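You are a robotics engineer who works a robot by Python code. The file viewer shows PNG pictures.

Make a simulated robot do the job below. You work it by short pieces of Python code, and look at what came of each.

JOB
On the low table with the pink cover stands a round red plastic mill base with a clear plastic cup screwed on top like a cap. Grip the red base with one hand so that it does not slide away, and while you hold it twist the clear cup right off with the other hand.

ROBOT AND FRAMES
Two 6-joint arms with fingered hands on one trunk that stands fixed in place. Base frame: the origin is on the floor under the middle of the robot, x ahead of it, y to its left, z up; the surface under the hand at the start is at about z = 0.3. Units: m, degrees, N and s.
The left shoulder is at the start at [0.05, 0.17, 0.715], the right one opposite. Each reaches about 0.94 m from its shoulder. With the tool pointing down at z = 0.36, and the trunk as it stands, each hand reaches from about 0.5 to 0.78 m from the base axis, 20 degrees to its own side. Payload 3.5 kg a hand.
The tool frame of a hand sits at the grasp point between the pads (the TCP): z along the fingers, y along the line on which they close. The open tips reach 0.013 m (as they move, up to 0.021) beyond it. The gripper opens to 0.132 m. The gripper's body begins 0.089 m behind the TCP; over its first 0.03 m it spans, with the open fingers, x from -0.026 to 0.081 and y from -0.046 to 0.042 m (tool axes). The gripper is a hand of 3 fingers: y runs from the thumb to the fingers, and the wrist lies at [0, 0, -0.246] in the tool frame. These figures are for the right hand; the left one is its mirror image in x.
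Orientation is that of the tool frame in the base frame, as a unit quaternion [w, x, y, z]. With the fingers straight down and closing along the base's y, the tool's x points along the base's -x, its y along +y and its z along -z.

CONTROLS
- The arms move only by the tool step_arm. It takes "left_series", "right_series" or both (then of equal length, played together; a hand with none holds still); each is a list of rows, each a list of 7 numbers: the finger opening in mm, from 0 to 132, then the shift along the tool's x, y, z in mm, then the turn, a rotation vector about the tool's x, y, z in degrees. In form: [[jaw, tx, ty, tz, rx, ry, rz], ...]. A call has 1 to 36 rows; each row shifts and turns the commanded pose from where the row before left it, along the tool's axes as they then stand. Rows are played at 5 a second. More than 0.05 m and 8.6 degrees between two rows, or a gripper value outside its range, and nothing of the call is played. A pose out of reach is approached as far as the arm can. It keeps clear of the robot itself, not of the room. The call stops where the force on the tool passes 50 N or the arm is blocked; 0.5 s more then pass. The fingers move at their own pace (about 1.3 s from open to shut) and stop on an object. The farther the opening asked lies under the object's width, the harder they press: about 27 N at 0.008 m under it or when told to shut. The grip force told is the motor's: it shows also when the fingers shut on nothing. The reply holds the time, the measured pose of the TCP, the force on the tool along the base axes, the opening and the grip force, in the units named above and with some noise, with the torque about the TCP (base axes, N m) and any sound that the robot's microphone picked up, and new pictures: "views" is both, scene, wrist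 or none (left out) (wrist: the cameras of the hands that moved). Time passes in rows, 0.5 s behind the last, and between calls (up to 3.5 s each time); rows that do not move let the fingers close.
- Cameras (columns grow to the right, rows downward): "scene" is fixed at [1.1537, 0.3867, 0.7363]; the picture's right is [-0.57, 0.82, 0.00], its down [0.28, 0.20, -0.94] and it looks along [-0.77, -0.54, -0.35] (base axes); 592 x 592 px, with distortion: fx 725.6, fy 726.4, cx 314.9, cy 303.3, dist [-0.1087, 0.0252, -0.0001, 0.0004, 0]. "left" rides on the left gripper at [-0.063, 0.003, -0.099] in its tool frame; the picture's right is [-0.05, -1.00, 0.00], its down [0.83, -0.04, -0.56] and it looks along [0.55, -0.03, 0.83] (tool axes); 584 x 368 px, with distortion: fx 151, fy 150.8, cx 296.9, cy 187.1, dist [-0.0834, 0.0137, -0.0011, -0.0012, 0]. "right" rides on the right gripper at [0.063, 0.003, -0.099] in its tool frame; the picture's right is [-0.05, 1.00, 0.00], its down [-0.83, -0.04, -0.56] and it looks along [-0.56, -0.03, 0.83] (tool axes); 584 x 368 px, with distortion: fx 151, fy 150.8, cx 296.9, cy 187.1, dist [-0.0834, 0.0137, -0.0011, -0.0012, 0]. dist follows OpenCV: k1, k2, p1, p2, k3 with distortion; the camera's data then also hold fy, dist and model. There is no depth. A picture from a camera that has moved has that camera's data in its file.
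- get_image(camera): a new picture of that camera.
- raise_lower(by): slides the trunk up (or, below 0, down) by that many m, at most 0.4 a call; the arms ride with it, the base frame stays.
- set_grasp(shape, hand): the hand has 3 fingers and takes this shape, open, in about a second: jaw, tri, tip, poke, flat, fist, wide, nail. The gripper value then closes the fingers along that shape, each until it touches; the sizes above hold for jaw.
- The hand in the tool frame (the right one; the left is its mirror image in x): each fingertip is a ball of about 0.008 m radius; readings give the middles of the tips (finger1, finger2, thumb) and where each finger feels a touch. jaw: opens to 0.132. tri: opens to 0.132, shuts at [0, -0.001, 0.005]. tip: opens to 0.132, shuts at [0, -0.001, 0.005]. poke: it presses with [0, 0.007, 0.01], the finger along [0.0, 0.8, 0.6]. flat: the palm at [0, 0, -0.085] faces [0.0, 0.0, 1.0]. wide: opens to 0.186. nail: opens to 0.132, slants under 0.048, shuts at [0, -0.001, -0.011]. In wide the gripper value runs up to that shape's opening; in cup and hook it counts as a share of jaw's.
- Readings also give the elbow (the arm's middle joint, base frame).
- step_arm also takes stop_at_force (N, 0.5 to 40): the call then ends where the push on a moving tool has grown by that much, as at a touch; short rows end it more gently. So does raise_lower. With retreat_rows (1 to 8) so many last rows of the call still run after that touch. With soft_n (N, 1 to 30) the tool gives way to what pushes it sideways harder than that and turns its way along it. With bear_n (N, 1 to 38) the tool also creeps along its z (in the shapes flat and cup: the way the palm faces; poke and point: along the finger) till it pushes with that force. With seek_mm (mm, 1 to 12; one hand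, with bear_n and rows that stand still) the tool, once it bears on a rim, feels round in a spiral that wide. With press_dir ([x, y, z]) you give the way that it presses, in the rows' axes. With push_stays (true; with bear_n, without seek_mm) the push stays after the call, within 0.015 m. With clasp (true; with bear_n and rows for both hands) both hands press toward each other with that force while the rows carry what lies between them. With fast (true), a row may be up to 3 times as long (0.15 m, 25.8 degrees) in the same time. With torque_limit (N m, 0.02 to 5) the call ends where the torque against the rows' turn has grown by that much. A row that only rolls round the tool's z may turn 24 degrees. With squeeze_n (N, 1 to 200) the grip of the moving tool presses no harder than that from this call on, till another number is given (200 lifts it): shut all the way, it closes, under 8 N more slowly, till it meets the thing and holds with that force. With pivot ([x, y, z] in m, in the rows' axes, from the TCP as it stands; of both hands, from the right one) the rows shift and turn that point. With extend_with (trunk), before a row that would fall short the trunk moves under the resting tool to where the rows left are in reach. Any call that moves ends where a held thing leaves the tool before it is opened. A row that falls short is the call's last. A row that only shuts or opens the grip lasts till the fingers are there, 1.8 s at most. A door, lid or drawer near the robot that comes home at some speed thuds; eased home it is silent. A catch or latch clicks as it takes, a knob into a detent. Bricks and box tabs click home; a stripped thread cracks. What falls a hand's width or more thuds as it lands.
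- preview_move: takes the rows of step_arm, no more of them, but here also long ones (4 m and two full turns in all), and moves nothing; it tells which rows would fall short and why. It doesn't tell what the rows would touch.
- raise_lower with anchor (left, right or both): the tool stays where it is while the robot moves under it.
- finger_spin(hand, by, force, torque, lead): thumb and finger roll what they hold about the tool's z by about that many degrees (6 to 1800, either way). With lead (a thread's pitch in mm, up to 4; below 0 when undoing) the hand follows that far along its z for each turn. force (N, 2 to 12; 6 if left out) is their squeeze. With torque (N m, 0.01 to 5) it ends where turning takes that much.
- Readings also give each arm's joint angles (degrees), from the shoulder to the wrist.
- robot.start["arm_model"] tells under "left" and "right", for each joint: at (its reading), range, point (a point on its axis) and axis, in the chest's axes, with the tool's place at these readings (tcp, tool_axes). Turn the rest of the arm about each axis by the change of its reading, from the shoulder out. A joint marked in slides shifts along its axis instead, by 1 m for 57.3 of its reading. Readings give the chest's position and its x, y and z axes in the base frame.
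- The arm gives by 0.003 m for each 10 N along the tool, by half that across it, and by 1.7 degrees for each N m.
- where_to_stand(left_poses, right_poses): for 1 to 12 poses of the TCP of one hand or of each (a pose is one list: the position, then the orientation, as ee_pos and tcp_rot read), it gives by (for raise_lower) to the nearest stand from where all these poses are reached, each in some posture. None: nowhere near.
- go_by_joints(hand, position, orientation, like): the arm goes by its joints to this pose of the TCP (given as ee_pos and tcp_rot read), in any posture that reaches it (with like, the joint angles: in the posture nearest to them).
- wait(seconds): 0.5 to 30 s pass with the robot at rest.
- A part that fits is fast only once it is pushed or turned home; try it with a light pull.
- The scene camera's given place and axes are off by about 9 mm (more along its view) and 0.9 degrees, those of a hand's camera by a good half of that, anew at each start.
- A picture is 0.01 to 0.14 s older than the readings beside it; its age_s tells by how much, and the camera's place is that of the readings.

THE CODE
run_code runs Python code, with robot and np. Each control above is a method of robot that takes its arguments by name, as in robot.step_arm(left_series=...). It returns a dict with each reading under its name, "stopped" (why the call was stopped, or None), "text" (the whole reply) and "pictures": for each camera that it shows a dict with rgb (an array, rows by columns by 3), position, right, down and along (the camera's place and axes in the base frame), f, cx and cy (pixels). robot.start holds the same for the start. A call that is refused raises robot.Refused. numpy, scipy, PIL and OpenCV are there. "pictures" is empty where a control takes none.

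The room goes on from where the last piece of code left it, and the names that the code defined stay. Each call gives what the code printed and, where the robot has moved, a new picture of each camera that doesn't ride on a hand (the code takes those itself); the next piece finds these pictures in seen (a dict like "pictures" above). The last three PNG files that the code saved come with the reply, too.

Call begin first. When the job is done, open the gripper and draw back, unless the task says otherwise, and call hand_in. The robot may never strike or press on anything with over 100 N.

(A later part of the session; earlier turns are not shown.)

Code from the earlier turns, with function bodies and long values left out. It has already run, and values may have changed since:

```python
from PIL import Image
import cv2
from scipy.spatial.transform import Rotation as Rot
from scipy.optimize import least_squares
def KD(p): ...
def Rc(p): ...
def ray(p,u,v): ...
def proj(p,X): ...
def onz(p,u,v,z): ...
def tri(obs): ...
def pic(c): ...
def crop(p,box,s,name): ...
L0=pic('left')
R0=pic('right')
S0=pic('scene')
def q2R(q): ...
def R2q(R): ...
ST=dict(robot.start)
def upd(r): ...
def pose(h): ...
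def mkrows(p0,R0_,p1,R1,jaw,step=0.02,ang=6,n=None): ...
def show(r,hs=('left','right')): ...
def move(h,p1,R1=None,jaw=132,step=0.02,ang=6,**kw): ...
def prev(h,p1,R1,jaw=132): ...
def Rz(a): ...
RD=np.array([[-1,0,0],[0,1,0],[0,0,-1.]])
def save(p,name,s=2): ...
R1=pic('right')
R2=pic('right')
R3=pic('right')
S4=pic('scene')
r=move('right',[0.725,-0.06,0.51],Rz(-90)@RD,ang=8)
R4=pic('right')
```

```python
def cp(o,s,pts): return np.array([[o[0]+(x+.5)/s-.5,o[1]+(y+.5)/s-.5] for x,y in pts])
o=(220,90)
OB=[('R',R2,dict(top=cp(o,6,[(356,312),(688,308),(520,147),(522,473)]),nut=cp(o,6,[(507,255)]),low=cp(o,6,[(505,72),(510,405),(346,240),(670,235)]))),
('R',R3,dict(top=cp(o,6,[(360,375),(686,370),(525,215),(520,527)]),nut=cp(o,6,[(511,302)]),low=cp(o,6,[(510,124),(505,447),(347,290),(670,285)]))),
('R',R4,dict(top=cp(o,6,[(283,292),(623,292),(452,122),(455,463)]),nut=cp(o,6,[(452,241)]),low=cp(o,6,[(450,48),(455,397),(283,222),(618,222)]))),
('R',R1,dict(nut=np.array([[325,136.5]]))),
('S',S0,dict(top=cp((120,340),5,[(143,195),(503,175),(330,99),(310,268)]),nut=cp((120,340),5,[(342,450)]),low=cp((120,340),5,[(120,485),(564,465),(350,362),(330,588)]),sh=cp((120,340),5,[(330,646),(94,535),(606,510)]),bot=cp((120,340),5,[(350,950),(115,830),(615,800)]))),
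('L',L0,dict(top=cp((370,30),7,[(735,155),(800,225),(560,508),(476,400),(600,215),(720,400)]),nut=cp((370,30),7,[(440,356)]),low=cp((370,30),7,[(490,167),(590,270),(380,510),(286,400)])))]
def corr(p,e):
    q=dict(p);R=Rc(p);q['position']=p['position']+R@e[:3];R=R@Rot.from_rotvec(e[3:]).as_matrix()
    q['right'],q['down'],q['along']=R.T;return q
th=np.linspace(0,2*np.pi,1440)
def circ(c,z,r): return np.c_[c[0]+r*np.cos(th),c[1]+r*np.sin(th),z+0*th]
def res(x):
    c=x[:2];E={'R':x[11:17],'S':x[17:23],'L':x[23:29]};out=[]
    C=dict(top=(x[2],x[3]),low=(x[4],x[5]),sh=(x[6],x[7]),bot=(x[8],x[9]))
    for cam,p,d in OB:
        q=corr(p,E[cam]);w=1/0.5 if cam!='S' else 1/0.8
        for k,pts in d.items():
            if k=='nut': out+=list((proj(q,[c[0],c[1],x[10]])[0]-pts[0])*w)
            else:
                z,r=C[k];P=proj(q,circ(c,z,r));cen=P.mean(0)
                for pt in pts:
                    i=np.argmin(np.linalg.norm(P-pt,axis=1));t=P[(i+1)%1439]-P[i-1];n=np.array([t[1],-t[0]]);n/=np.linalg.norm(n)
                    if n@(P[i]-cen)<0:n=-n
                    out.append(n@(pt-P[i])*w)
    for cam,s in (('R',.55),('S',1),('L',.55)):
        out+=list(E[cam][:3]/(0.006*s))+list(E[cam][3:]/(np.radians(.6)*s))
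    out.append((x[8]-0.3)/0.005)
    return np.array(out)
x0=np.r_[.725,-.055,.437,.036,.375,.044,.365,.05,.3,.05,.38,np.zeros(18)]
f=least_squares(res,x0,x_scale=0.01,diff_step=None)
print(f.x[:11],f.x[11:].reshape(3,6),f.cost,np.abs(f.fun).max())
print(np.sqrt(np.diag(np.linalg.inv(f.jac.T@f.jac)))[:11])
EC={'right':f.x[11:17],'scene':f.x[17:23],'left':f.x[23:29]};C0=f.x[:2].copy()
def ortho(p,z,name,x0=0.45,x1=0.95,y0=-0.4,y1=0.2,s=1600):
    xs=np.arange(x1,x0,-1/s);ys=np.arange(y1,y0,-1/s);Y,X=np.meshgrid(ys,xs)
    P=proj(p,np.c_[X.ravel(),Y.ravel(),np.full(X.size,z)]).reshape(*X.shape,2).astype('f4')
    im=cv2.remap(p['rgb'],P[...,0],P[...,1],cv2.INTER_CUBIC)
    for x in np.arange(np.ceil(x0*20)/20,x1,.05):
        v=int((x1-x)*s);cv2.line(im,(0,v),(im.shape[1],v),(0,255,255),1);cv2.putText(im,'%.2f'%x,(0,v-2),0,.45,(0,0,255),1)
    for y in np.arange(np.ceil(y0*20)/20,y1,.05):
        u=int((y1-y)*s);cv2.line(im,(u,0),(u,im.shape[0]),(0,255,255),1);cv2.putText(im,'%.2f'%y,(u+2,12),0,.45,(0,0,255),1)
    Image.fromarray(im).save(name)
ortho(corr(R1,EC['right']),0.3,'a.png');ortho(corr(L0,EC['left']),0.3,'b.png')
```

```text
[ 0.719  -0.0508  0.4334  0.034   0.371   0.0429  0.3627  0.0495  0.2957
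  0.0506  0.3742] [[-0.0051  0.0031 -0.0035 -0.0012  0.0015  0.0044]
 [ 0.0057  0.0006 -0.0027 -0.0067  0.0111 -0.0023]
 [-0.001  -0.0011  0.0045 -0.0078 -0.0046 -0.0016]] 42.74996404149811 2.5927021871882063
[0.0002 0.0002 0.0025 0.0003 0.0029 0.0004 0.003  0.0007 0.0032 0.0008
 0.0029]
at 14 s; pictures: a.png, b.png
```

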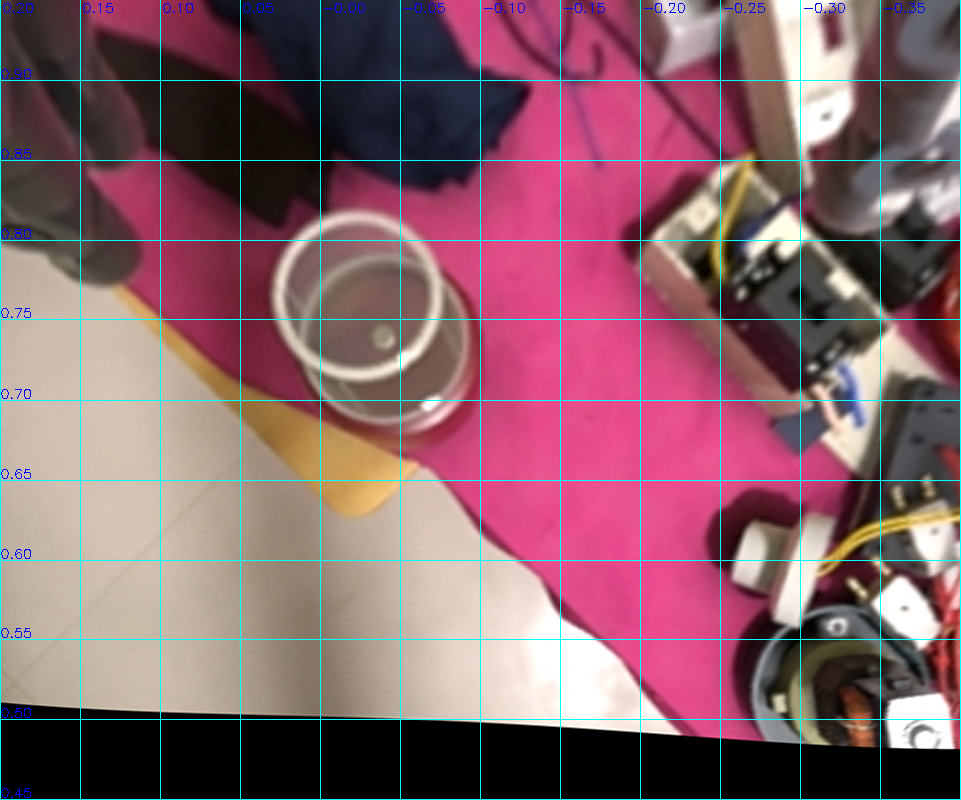

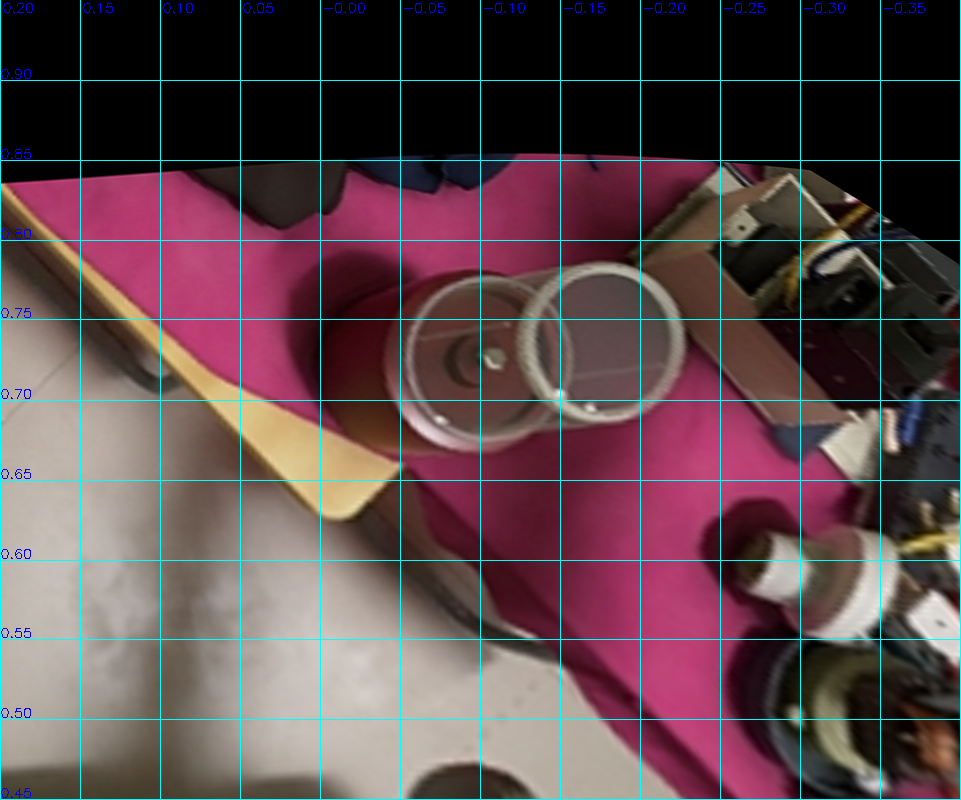

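```python
Lc=corr(L0,EC['left']);R1c=corr(R1,EC['right']);R0c=corr(R0,EC['right'])
print('foot',onz(Lc,217,45,0),onz(Lc,165,117,0),onz(R1c,433,145,0),onz(R1c,565,50,0))
print('tv corner',tri([(Lc,126,134),(R0c,584,76)]))
for z in (0.1,0.3,0.5): print(z,onz(Lc,126,134,z),onz(Lc,0,163,z),onz(Lc,200,0,z))
def RL(az,tilt):
    a,t=np.radians(az),np.radians(tilt)
    z=np.array([np.cos(a)*np.cos(t),np.sin(a)*np.cos(t),-np.sin(t)]);y=np.array([-np.sin(a),np.cos(a),0]);return np.c_[np.cross(y,z),y,z]
RLg=RL(-42,7);PG=np.array([C0[0],C0[1],0.336])
prev('left',PG-0.14*RLg[:,2]+[0,0,0.08],RLg)
print(robot.where_to_stand(left_poses=[list(map(float,PG-0.14*RLg[:,2]))+R2q(RLg),list(map(float,PG))+R2q(RLg)])['text'])
```

```text
foot [0.8135 0.5243 0.    ] [0.5525 0.829  0.    ] [0.8741 0.5382 0.    ] [0.5554 0.8489 0.    ]
tv corner (array([ 0.5023,  1.1133, -0.1098]), [np.float64(0.08005539629951407), np.float64(0.08005539629951408)])
0.1 [0.4989 0.9596 0.1   ] [0.319  1.6617 0.1   ] [0.8961 0.5104 0.1   ]
0.3 [0.5578 0.7202 0.3   ] [0.4359 1.1958 0.3   ] [0.8268 0.416  0.3   ]
0.5 [0.6166 0.4809 0.5   ] [0.5528 0.7298 0.5   ] [0.7575 0.3216 0.5   ]
left hand would fall short: row 7, 8, 9, 10, 11, 12 (row 7: joint 3 at its end (1 is at the shoulder); short by 0.017 m and 6.0 degrees; another posture of the arm reaches the last pose; with extend_with the robot looks for a place from which the rows are in reach)
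left fingertips at the last pose, as now bent (base frame): [[0.67, 0.093, 0.447], [0.668, 0.095, 0.423], [0.569, -0.016, 0.434]]
by: -0.1
at 14 s; pictures: scene
```

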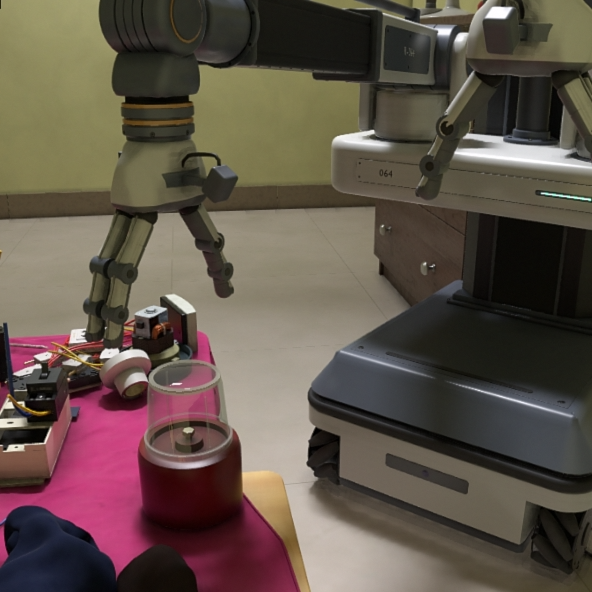

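```python
r=move('right',[0.68,-0.16,0.62])
r=upd(robot.raise_lower(by=-0.1));show(r);print(r['chest position'])
def prevpath(h,wps,jaw=132):
    p0,R0_=pose(h);rows=[]
    for p1,R1_ in wps:
        rows+=mkrows(p0,R0_,np.array(p1,float),R1_,jaw,n=8);p0,R0_=np.array(p1,float),R1_
    r=robot.preview_move(**{h+'_series':rows});print(r['text'])
W=[([0.69,0.17,0.46],RL(-15,45)),([0.63,0.07,0.42],RL(-42,15)),(PG-0.14*RLg[:,2],RLg),(PG,RLg)]
prevpath('left',W)
```

```text
t 15.6 stopped None
  right pos [0.6797, -0.1618, 0.621] q [0.001, 0.706, 0.708, 0.003] F [-0.1, 0.0, 0.6] T [0.05, 0.0, 0.0] w 0.1321 g 0.1 j [-0.7, 103.8, 0.0, 12.9, 0.2, -103.4, 0.7]
t 17.4 stopped None
  left pos [0.6205, 0.2118, 0.5238] q [-0.002, -0.001, 1.0, 0.0] F [0.3, -0.5, 0.0] T [0.01, -0.02, -0.02] w 0.1322 g 0.0 j [4.3, 105.7, 0.0, 10.0, 0.0, -105.7, 85.8]
  right pos [0.6798, -0.1616, 0.5218] q [0.001, 0.706, 0.708, 0.002] F [0.2, 0.9, 0.2] T [-0.01, -0.02, -0.06] w 0.1321 g 0.0 j [-0.7, 104.1, 0.0, 13.0, 0.1, -103.7, 0.7]
[0.0002, 0.0, 0.6116]
every row is in reach
left fingertips at the last pose, as now bent (base frame): [[0.773, 0.001, 0.35], [0.771, 0.002, 0.326], [0.671, -0.108, 0.338]]
at 17 s; pictures: scene
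```

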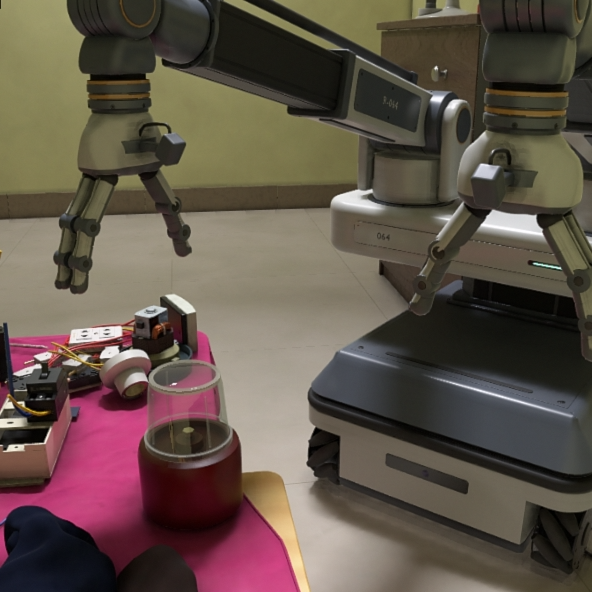

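```python
for p,R in W[:3]:
    r=move('left',p,R,step=0.015,ang=5)
    if r['stopped']: break
L1=pic('left');save(L1,'left.png')
```

```text
t 20.6 stopped None
  left pos [0.6895, 0.1692, 0.4613] q [0.381, 0.118, 0.916, -0.049] F [-0.3, 0.7, 1.0] T [0.0, -0.01, 0.02] w 0.1322 g 0.0 j [5.4, 93.0, 0.0, 3.0, 18.3, -51.1, 63.7]
t 22.9 stopped None
  left pos [0.6295, 0.0709, 0.4208] q [0.567, 0.287, 0.74, -0.219] F [-0.7, 0.6, -1.1] T [-0.04, 0.03, -0.01] w 0.1322 g 0.0 j [8.6, 72.7, 0.0, 0.4, 84.9, -48.7, -10.1]
t 24.3 stopped None
  left pos [0.6167, 0.0444, 0.3535] q [0.62, 0.268, 0.698, -0.238] F [-0.1, 0.3, -0.3] T [0.01, 0.0, -0.01] w 0.1322 g 0.1 j [5.6, 59.4, 0.0, 1.7, 108.1, -50.6, -34.6]
at 24 s; pictures: scene, left.png
```

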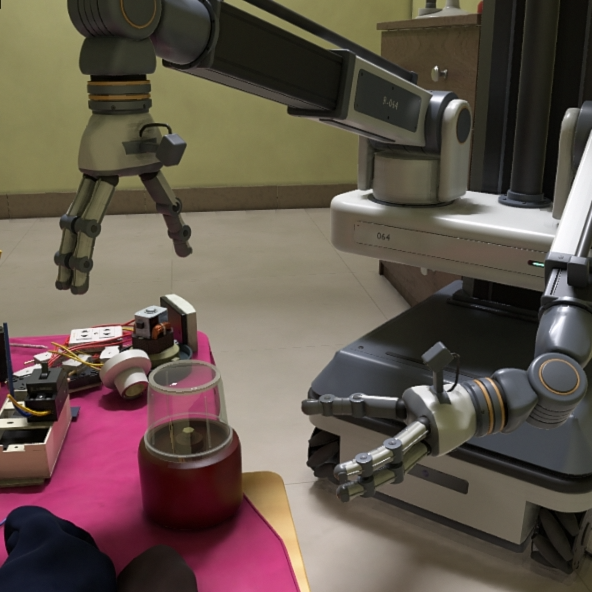

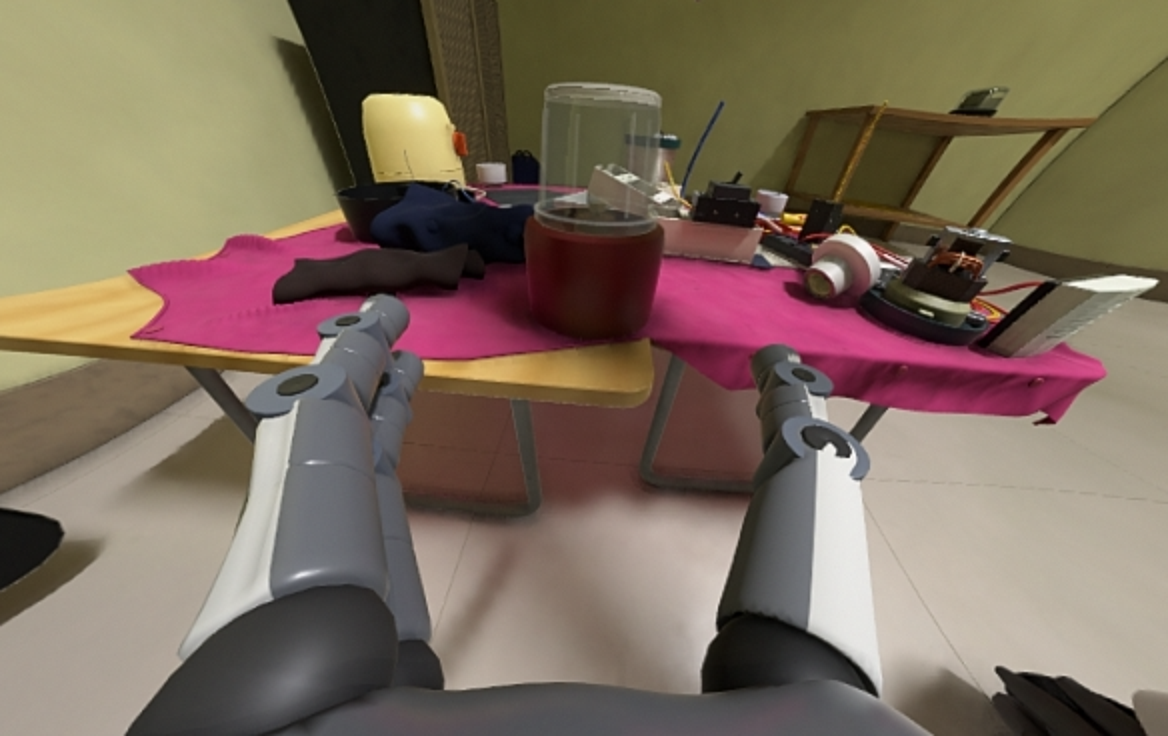

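```python
def overlay(p,cam,name,box=None,s=4,c=None):
    q=corr(p,EC[cam]);x=f.x;c=C0 if c is None else c
    im=Image.fromarray(p['rgb']);box=box or (0,0,im.width,im.height)
    im=np.array(im.crop(box).resize(((box[2]-box[0])*s,(box[3]-box[1])*s),Image.BICUBIC))
    for z,r_ in x[2:10].reshape(4,2):
        for u,v in proj(q,circ(c,z,r_)[::20]): cv2.circle(im,(int((u-box[0]+.5)*s),int((v-box[1]+.5)*s)),1,(0,255,0),-1)
    Image.fromarray(im).save(name)
overlay(L1,'left','a.png',(220,20,380,200),5)
r=move('left',PG-0.06*RLg[:,2],RLg,step=0.008,stop_at_force=5)
L2=pic('left');overlay(L2,'left','b.png',(120,0,480,300),3)
```

```text
t 28.0 stopped None
  left pos [0.6738, -0.0119, 0.3434] q [0.618, 0.269, 0.699, -0.238] F [0.4, -0.1, -1.0] T [0.01, -0.03, 0.0] w 0.1322 g 0.1 j [-2.3, 61.6, 0.0, 4.7, 112.1, -43.3, -34.8]
at 28 s; pictures: scene, a.png, b.png
```

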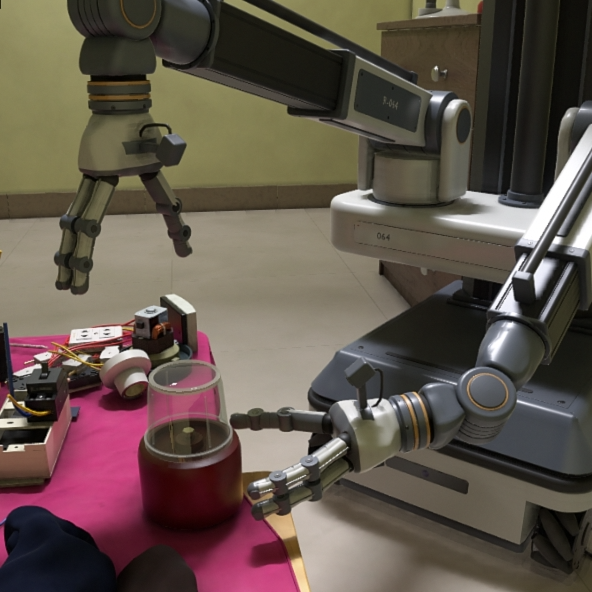

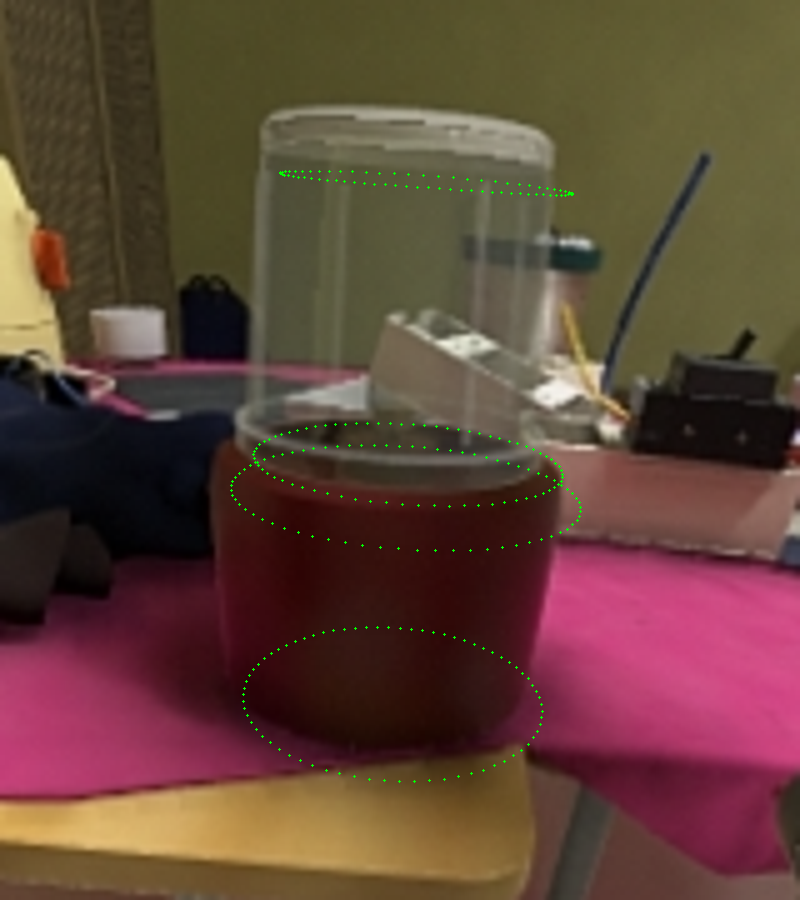

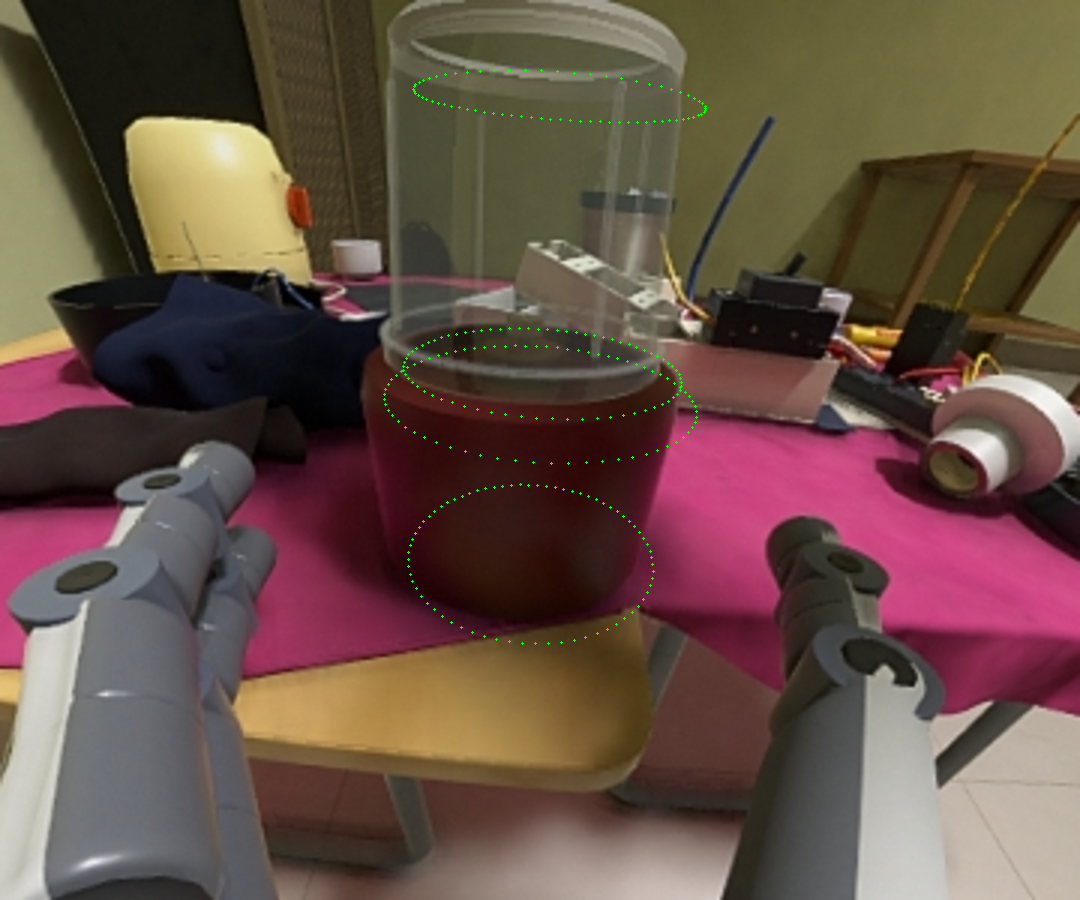

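```python
S5=pic('scene');crop(S5,(220,390,340,530),7,'a.png');crop(S5,(40,200,210,310),6,'b.png')
def tips(h,st=None):
    st=st or ST;p=np.array(st[h+'_ee_pos']);R=q2R(st[h+'_tcp_rot']);return p+np.array(st[h+'_fingertips'])@R.T
TL,TR=tips('left'),tips('right')
print(proj(S5,TL),proj(S5,TR));print(proj(corr(S5,EC['scene']),TL),proj(corr(S5,EC['scene']),TR))
print(proj(L2,TL),proj(corr(L2,EC['left']),TL))
R5=pic('right');print(proj(R5,TR),proj(corr(R5,EC['right']),TR))
im=np.vstack([L2['rgb'][130:220,150:430],R5['rgb'][130:220,170:450]]);Image.fromarray(im).resize((280*5,180*5),Image.BICUBIC).save('c.png')
```

```text
[[269.805  489.6457]
 [273.6797 511.3798]
 [249.26   420.7405]] [[ 91.5704 288.6288]
 [ 75.5462 283.7748]
 [193.0506 248.9864]]
[[255.3033 483.1604]
 [259.2286 504.7947]
 [235.991  414.7951]] [[ 77.9132 282.6838]
 [ 61.9918 277.8152]
 [180.1711 243.4022]]
[[203.6553 162.6189]
 [211.7834 188.7693]
 [386.9261 185.0558]] [[202.1128 161.8834]
 [210.8173 188.8802]
 [392.1496 185.3484]]
[[392.1565 160.9835]
 [384.4635 186.7123]
 [208.1553 184.0749]] [[394.9254 157.3721]
 [387.335  182.626 ]
 [215.9007 180.6821]]
at 28 s; pictures: a.png, b.png, c.png
```

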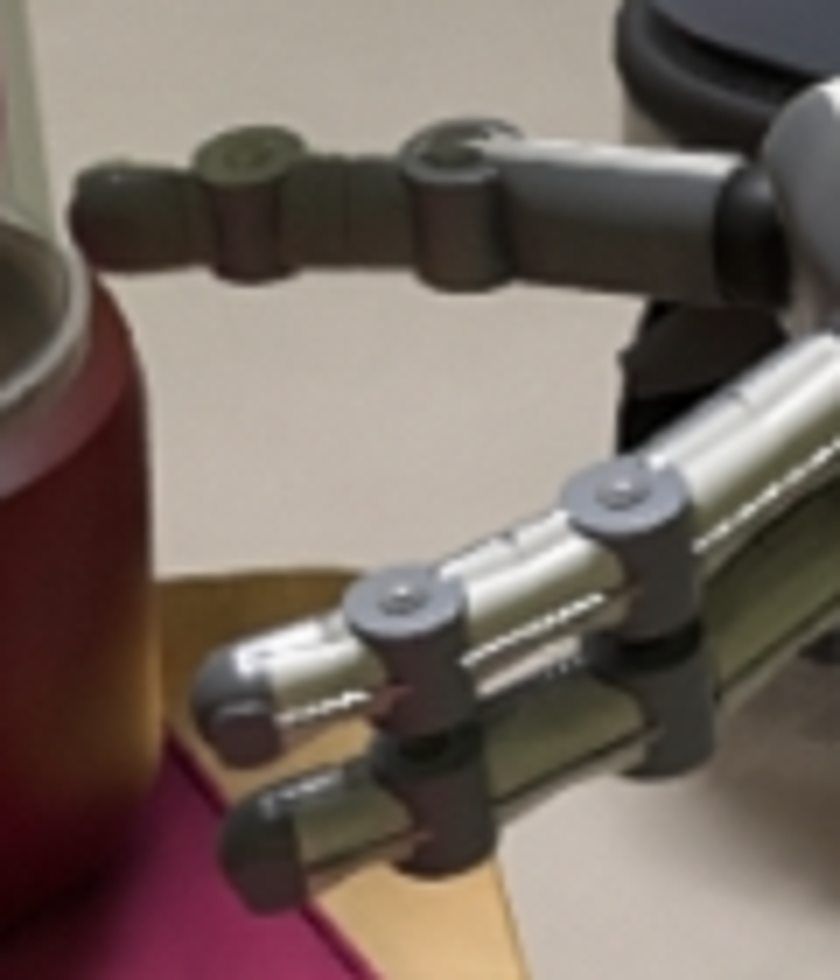

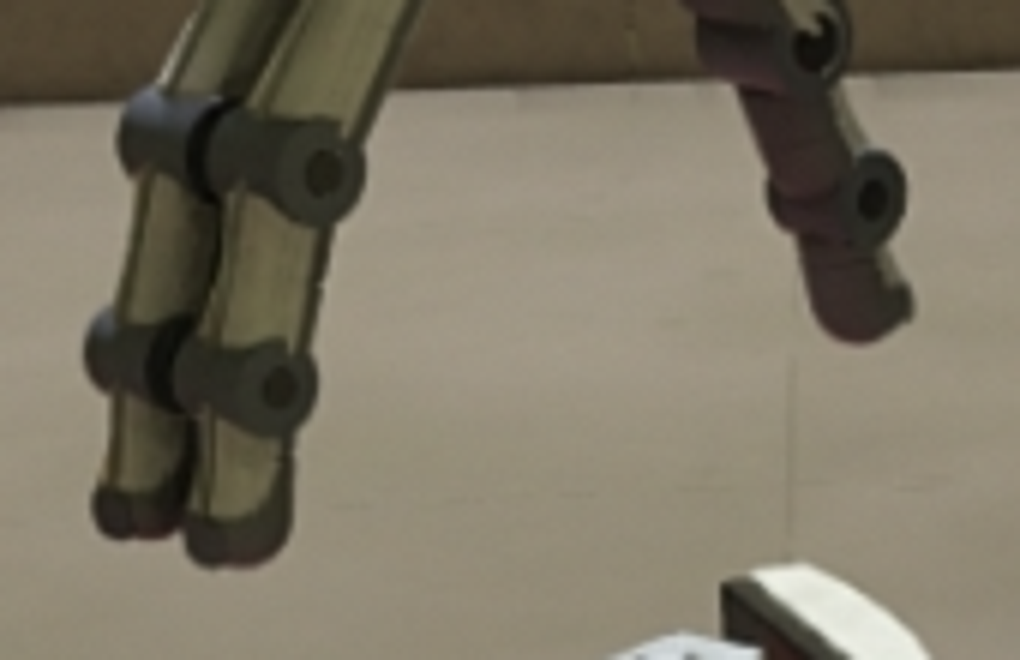

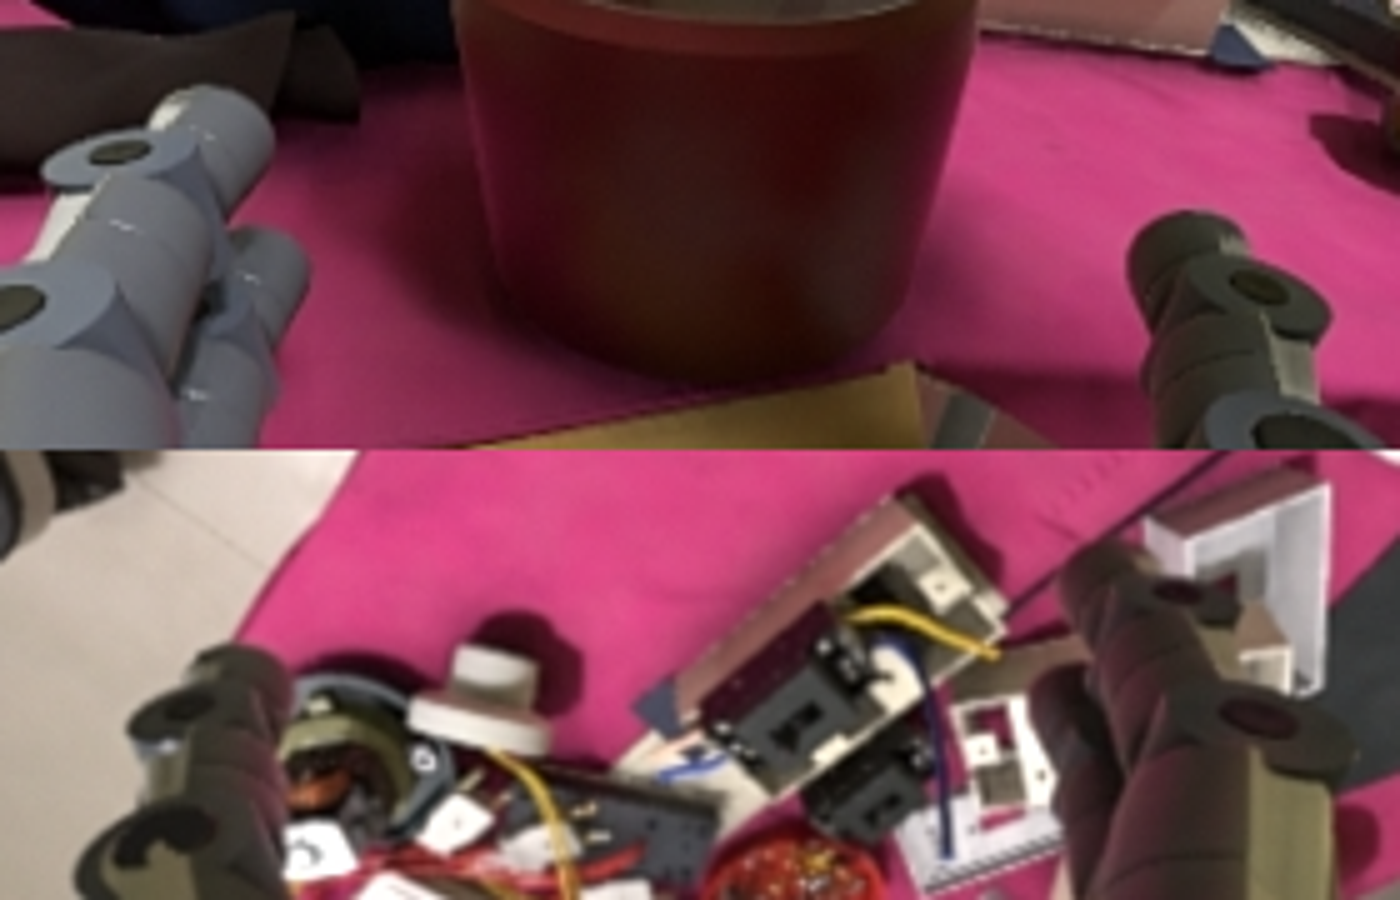

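```python
KP=[('S',S5,TL,cp((220,390),7,[(248,706),(277,855),(125,217)])),
('S',S5,TR,cp((40,200),6,[(240,522),(140,494),(858,297)])),
('L',L2,TL,cp((150,130),5,[(215,140),(262,275),(1186,265)])),
('R',R5,TR,cp((170,40),5,[(1112,595),(1074,715),(236,697)]))]
OB2=OB+[('L',L1,dict(low=cp((220,20),5,[(236,415),(553,436),(390,466)]),sh=cp((220,20),5,[(390,510),(215,458),(561,478)]),bot=cp((220,20),5,[(380,749),(228,675)]),top=cp((220,20),5,[(262,130),(553,152),(410,108)]))),
('L',L2,dict(low=cp((120,0),3,[(380,332),(669,350),(520,381)]),sh=cp((120,0),3,[(525,422),(362,372),(680,385)]),bot=cp((120,0),3,[(515,618),(387,545),(640,560)]),top=cp((120,0),3,[(388,35),(686,62)])))]
OB_=OB;OB=OB2
def res2(x):
    E={'R':x[11:17],'S':x[17:23],'L':x[23:29]};out=list(res(x))
    for cam,p,X,uv in KP: out+=list((proj(corr(p,E[cam]),X)-uv).ravel()/1.0)
    return np.array(out)
f=least_squares(res2,f.x,x_scale=0.01,loss='soft_l1')
print(f.x[:11],f.x[11:].reshape(3,6),f.cost,np.abs(f.fun).max());print(np.round(f.fun[-24:],1))
EC={'right':f.x[11:17],'scene':f.x[17:23],'left':f.x[23:29]};C0=f.x[:2].copy()
overlay(L2,'left','a.png',(120,0,480,300),3);overlay(S5,'scene','b.png',(120,340,270,550),5);overlay(R4,'right','c.png',(240,80,350,190),6)
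```

```text
[ 0.7189 -0.0508  0.4392  0.0335  0.3769  0.0427  0.3688  0.0484  0.304
  0.0501  0.3806] [[-0.0045  0.0038 -0.0066 -0.0087  0.0018 -0.0016]
 [ 0.0099  0.0001  0.0016  0.0008  0.0025 -0.0086]
 [ 0.0048  0.0024  0.0068 -0.0005 -0.0009 -0.0099]] 54.15359400419522 5.594307679315036
[ 0.2 -0.4 -0.   0.1 -0.2  0.2 -0.7  0.4  0.2  0.1 -0.1 -0.9 -0.  -0.7
 -0.1  0.3 -0.4  0.1  0.2 -1.9  0.4 -1.2  0.2 -0.6]
at 28 s; pictures: a.png, b.png, c.png
```

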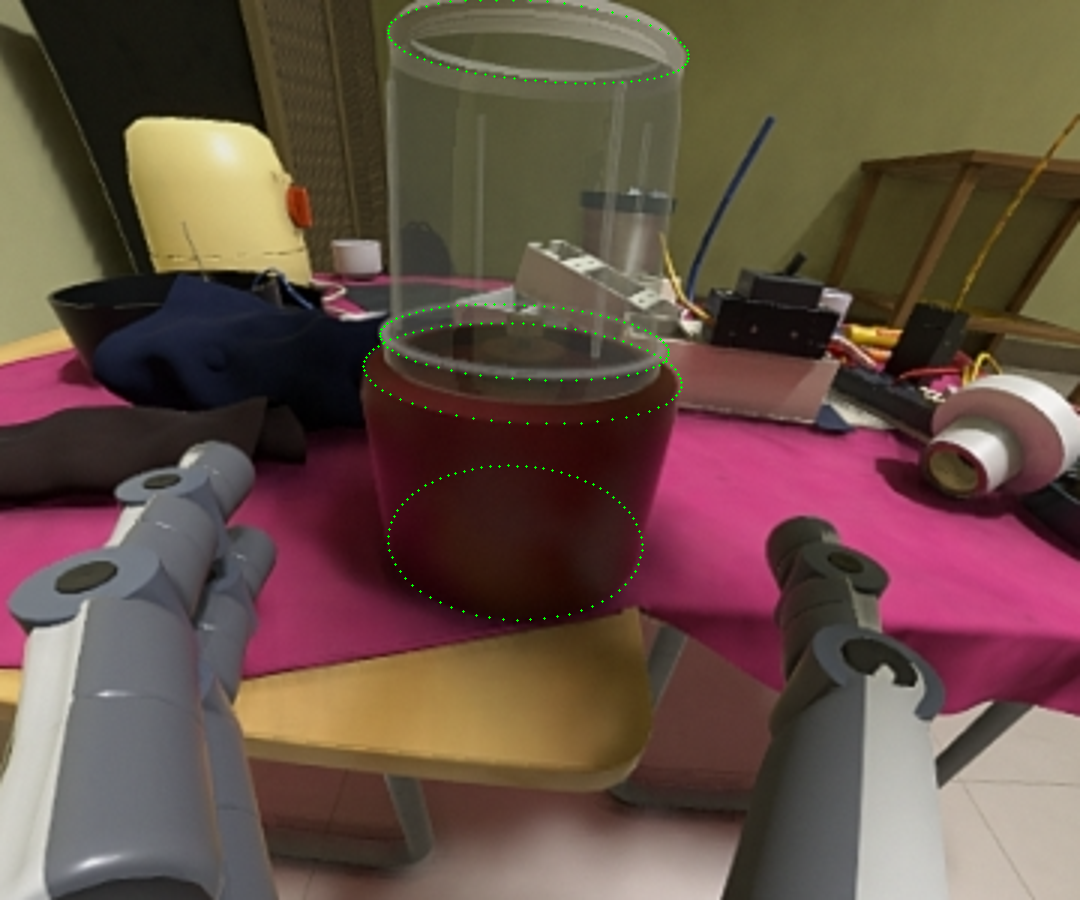

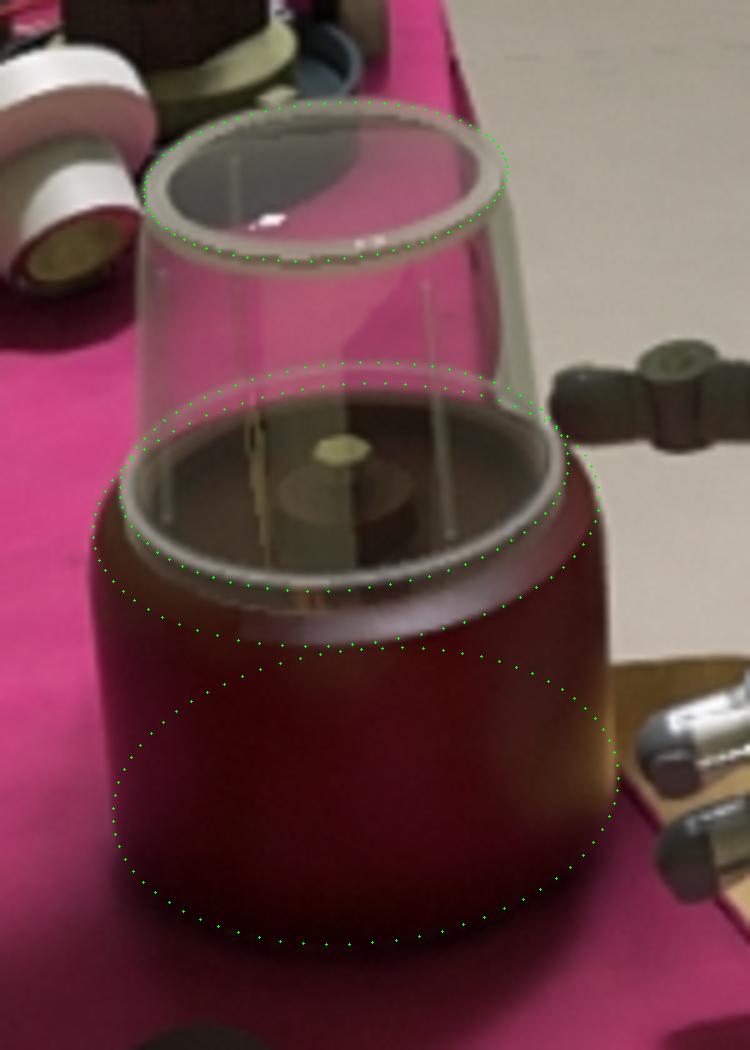

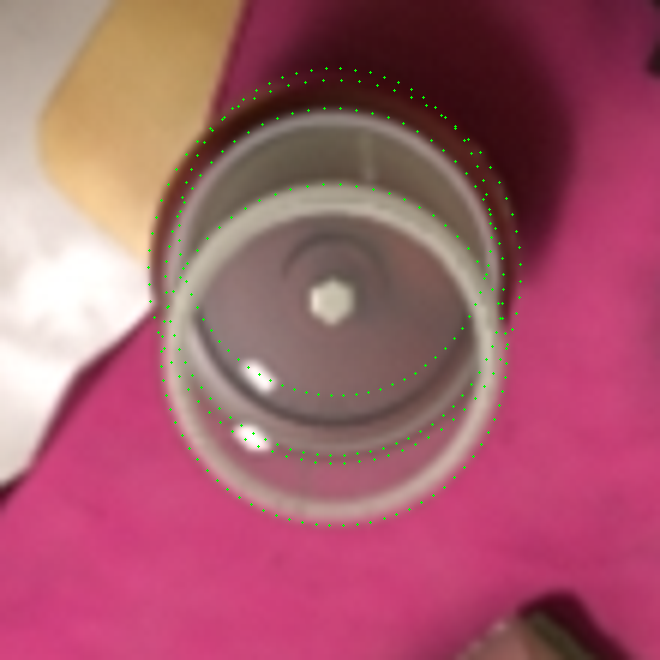

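```python
PG=np.array([C0[0],C0[1],0.339])
r=move('left',PG,RLg,step=0.008,stop_at_force=5)
r=upd(robot.step_arm(left_series=[[w,0,0,0,0,0,0] for w in (124,116,110,110,110)]));show(r,['left']);print(r['left_fingertips'])
L3=pic('left');save(L3,'left.png')
```

```text
t 30.8 stopped None
  left pos [0.7187, -0.051, 0.3379] q [0.618, 0.269, 0.699, -0.239] F [-0.4, -0.5, 0.5] T [-0.02, 0.02, -0.02] w 0.1322 g 0.0 j [-6.7, 63.6, 0.0, 7.3, 113.7, -38.9, -34.3]
t 33.3 stopped None
  left pos [0.7184, -0.051, 0.338] q [0.619, 0.268, 0.699, -0.238] F [-0.9, 0.7, -0.3] T [0.0, -0.03, 0.01] w 0.1106 g 0.1 j [-6.7, 63.6, 0.0, 7.3, 113.7, -38.9, -34.3]
[[-0.0123, 0.0633, 0.0055], [0.0114, 0.0632, 0.0054], [-0.0001, -0.0642, 0.0044]]
at 33 s; pictures: scene, left.png
```

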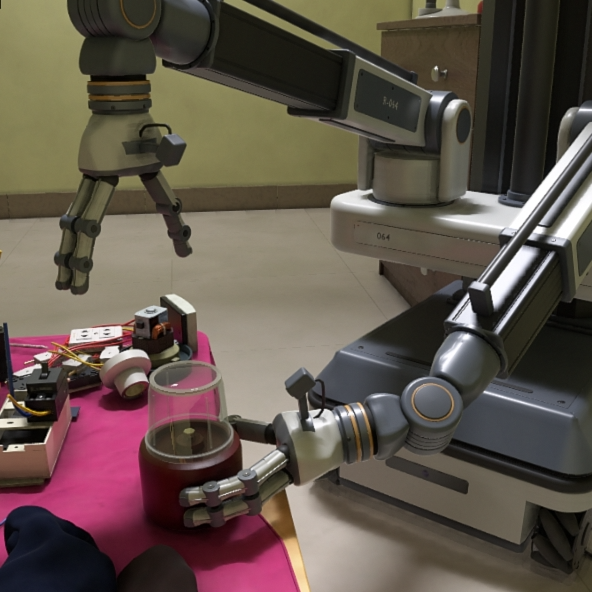

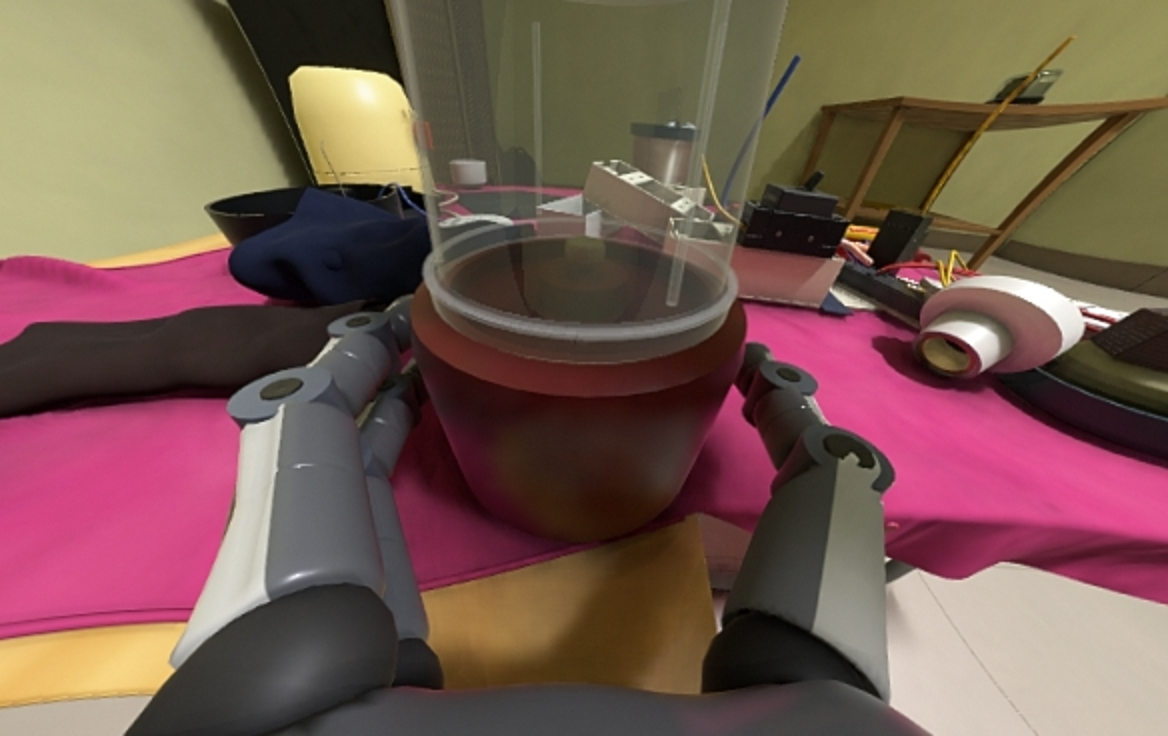

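```python
r=upd(robot.step_arm(left_series=[[w,0,0,0,0,0,0] for w in (106,102,98,94,90,86,80,80,80)]));show(r,['left']);print(r['text'])
L4=pic('left');save(L4,'left.png')
```

```text
t 35.9 stopped None
  left pos [0.7185, -0.0511, 0.338] q [0.618, 0.269, 0.699, -0.239] F [-0.3, -0.7, -0.1] T [-0.03, 0.02, -0.01] w 0.0925 g 27.1 j [-6.7, 63.6, 0.0, 7.3, 113.7, -38.9, -34.3]
time: 35.9
left_ee_pos: [0.7185, -0.0511, 0.338]
left_tcp_rot: [0.618, 0.269, 0.699, -0.239]
left_wrist_force: [-0.3, -0.7, -0.1]
left_mean force: [0.09, -0.01, -0.02]
left_wrist_torque: [-0.03, 0.02, -0.01]
left_width: 0.0925
left_grasp_force: 27.1
left_shape: jaw
left_fingertips: [[-0.0122, 0.055, 0.0053], [0.0116, 0.0555, 0.0064], [0.0005, -0.0545, 0.0048]]
left_touch: [[-0.011, 0.0504, 0.0053], [0.0123, 0.0498, 0.0055], [0.0003, -0.0492, -0.0008]]
left_joint angles: [-6.7, 63.6, 0.0, 7.3, 113.7, -38.9, -34.3]
left_elbow: [0.4489, 0.1231, 0.4134]
right_ee_pos: [0.6799, -0.1609, 0.5203]
right_tcp_rot: [0.001, 0.706, 0.708, 0.002]
right_wrist_force: [0.1, -0.1, -0.8]
right_mean force: [-0.06, 0.02, 0.08]
right_wrist_torque: [0.02, 0.01, 0.0]
right_width: 0.1321
right_grasp_force: 0.0
right_shape: jaw
right_fingertips: [[0.0121, 0.0745, 0.0051], [-0.0118, 0.0745, 0.0049], [0.0, -0.0746, 0.0036]]
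right_joint angles: [-0.8, 104.0, 0.0, 13.0, 0.1, -103.7, 0.7]
right_elbow: [0.5825, -0.1651, 0.7434]
left joints allow a turn about the tool's z of: [130.0, -200.0]
trunk travel left (down, up): [-0.1, 0.61]
chest position: [0.0002, -0.0001, 0.6116]
chest axes: [[1.0, 0.0, -0.0011], [0.0, 1.0, 0.0001], [0.0011, -0.0001, 1.0]]
at 36 s; pictures: scene, left.png
```

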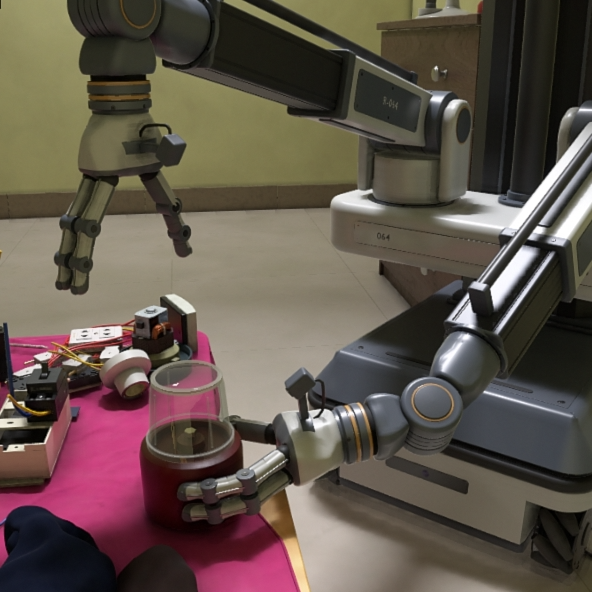

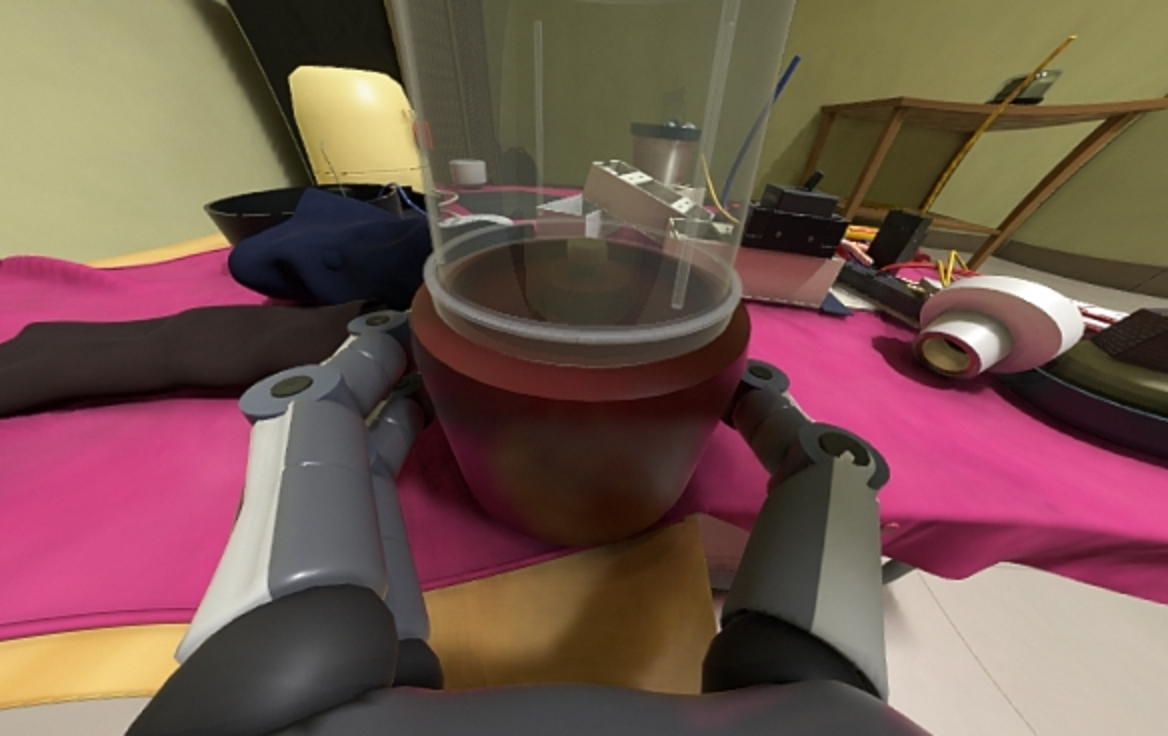

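```python
C1=np.array([0.7178,-0.0507])
r=move('right',[C1[0],C1[1],0.50],Rz(-170)@RD,jaw=100,ang=8)
r=move('right',[C1[0],C1[1],0.48],Rz(-243)@RD,jaw=100,ang=8)
R6=pic('right');overlay(R6,'right','a.png',(220,70,380,230),6,c=C1)
```

```text
t 38.4 stopped None
  right pos [0.7174, -0.0519, 0.5004] q [-0.001, 0.996, 0.085, -0.003] F [0.4, 0.5, 0.4] T [-0.01, -0.03, 0.0] w 0.0977 g 0.1 j [-10.1, 101.3, 0.0, 15.5, 0.1, -101.5, 90.4]
t 40.8 stopped None
  right pos [0.7182, -0.051, 0.4825] q [0.0, 0.853, -0.522, 0.001] F [0.1, 0.2, 0.2] T [0.0, -0.03, 0.01] w 0.0977 g 0.0 j [-10.2, 99.8, 0.0, 15.3, 0.0, -99.6, 162.9]
at 41 s; pictures: scene, a.png
```

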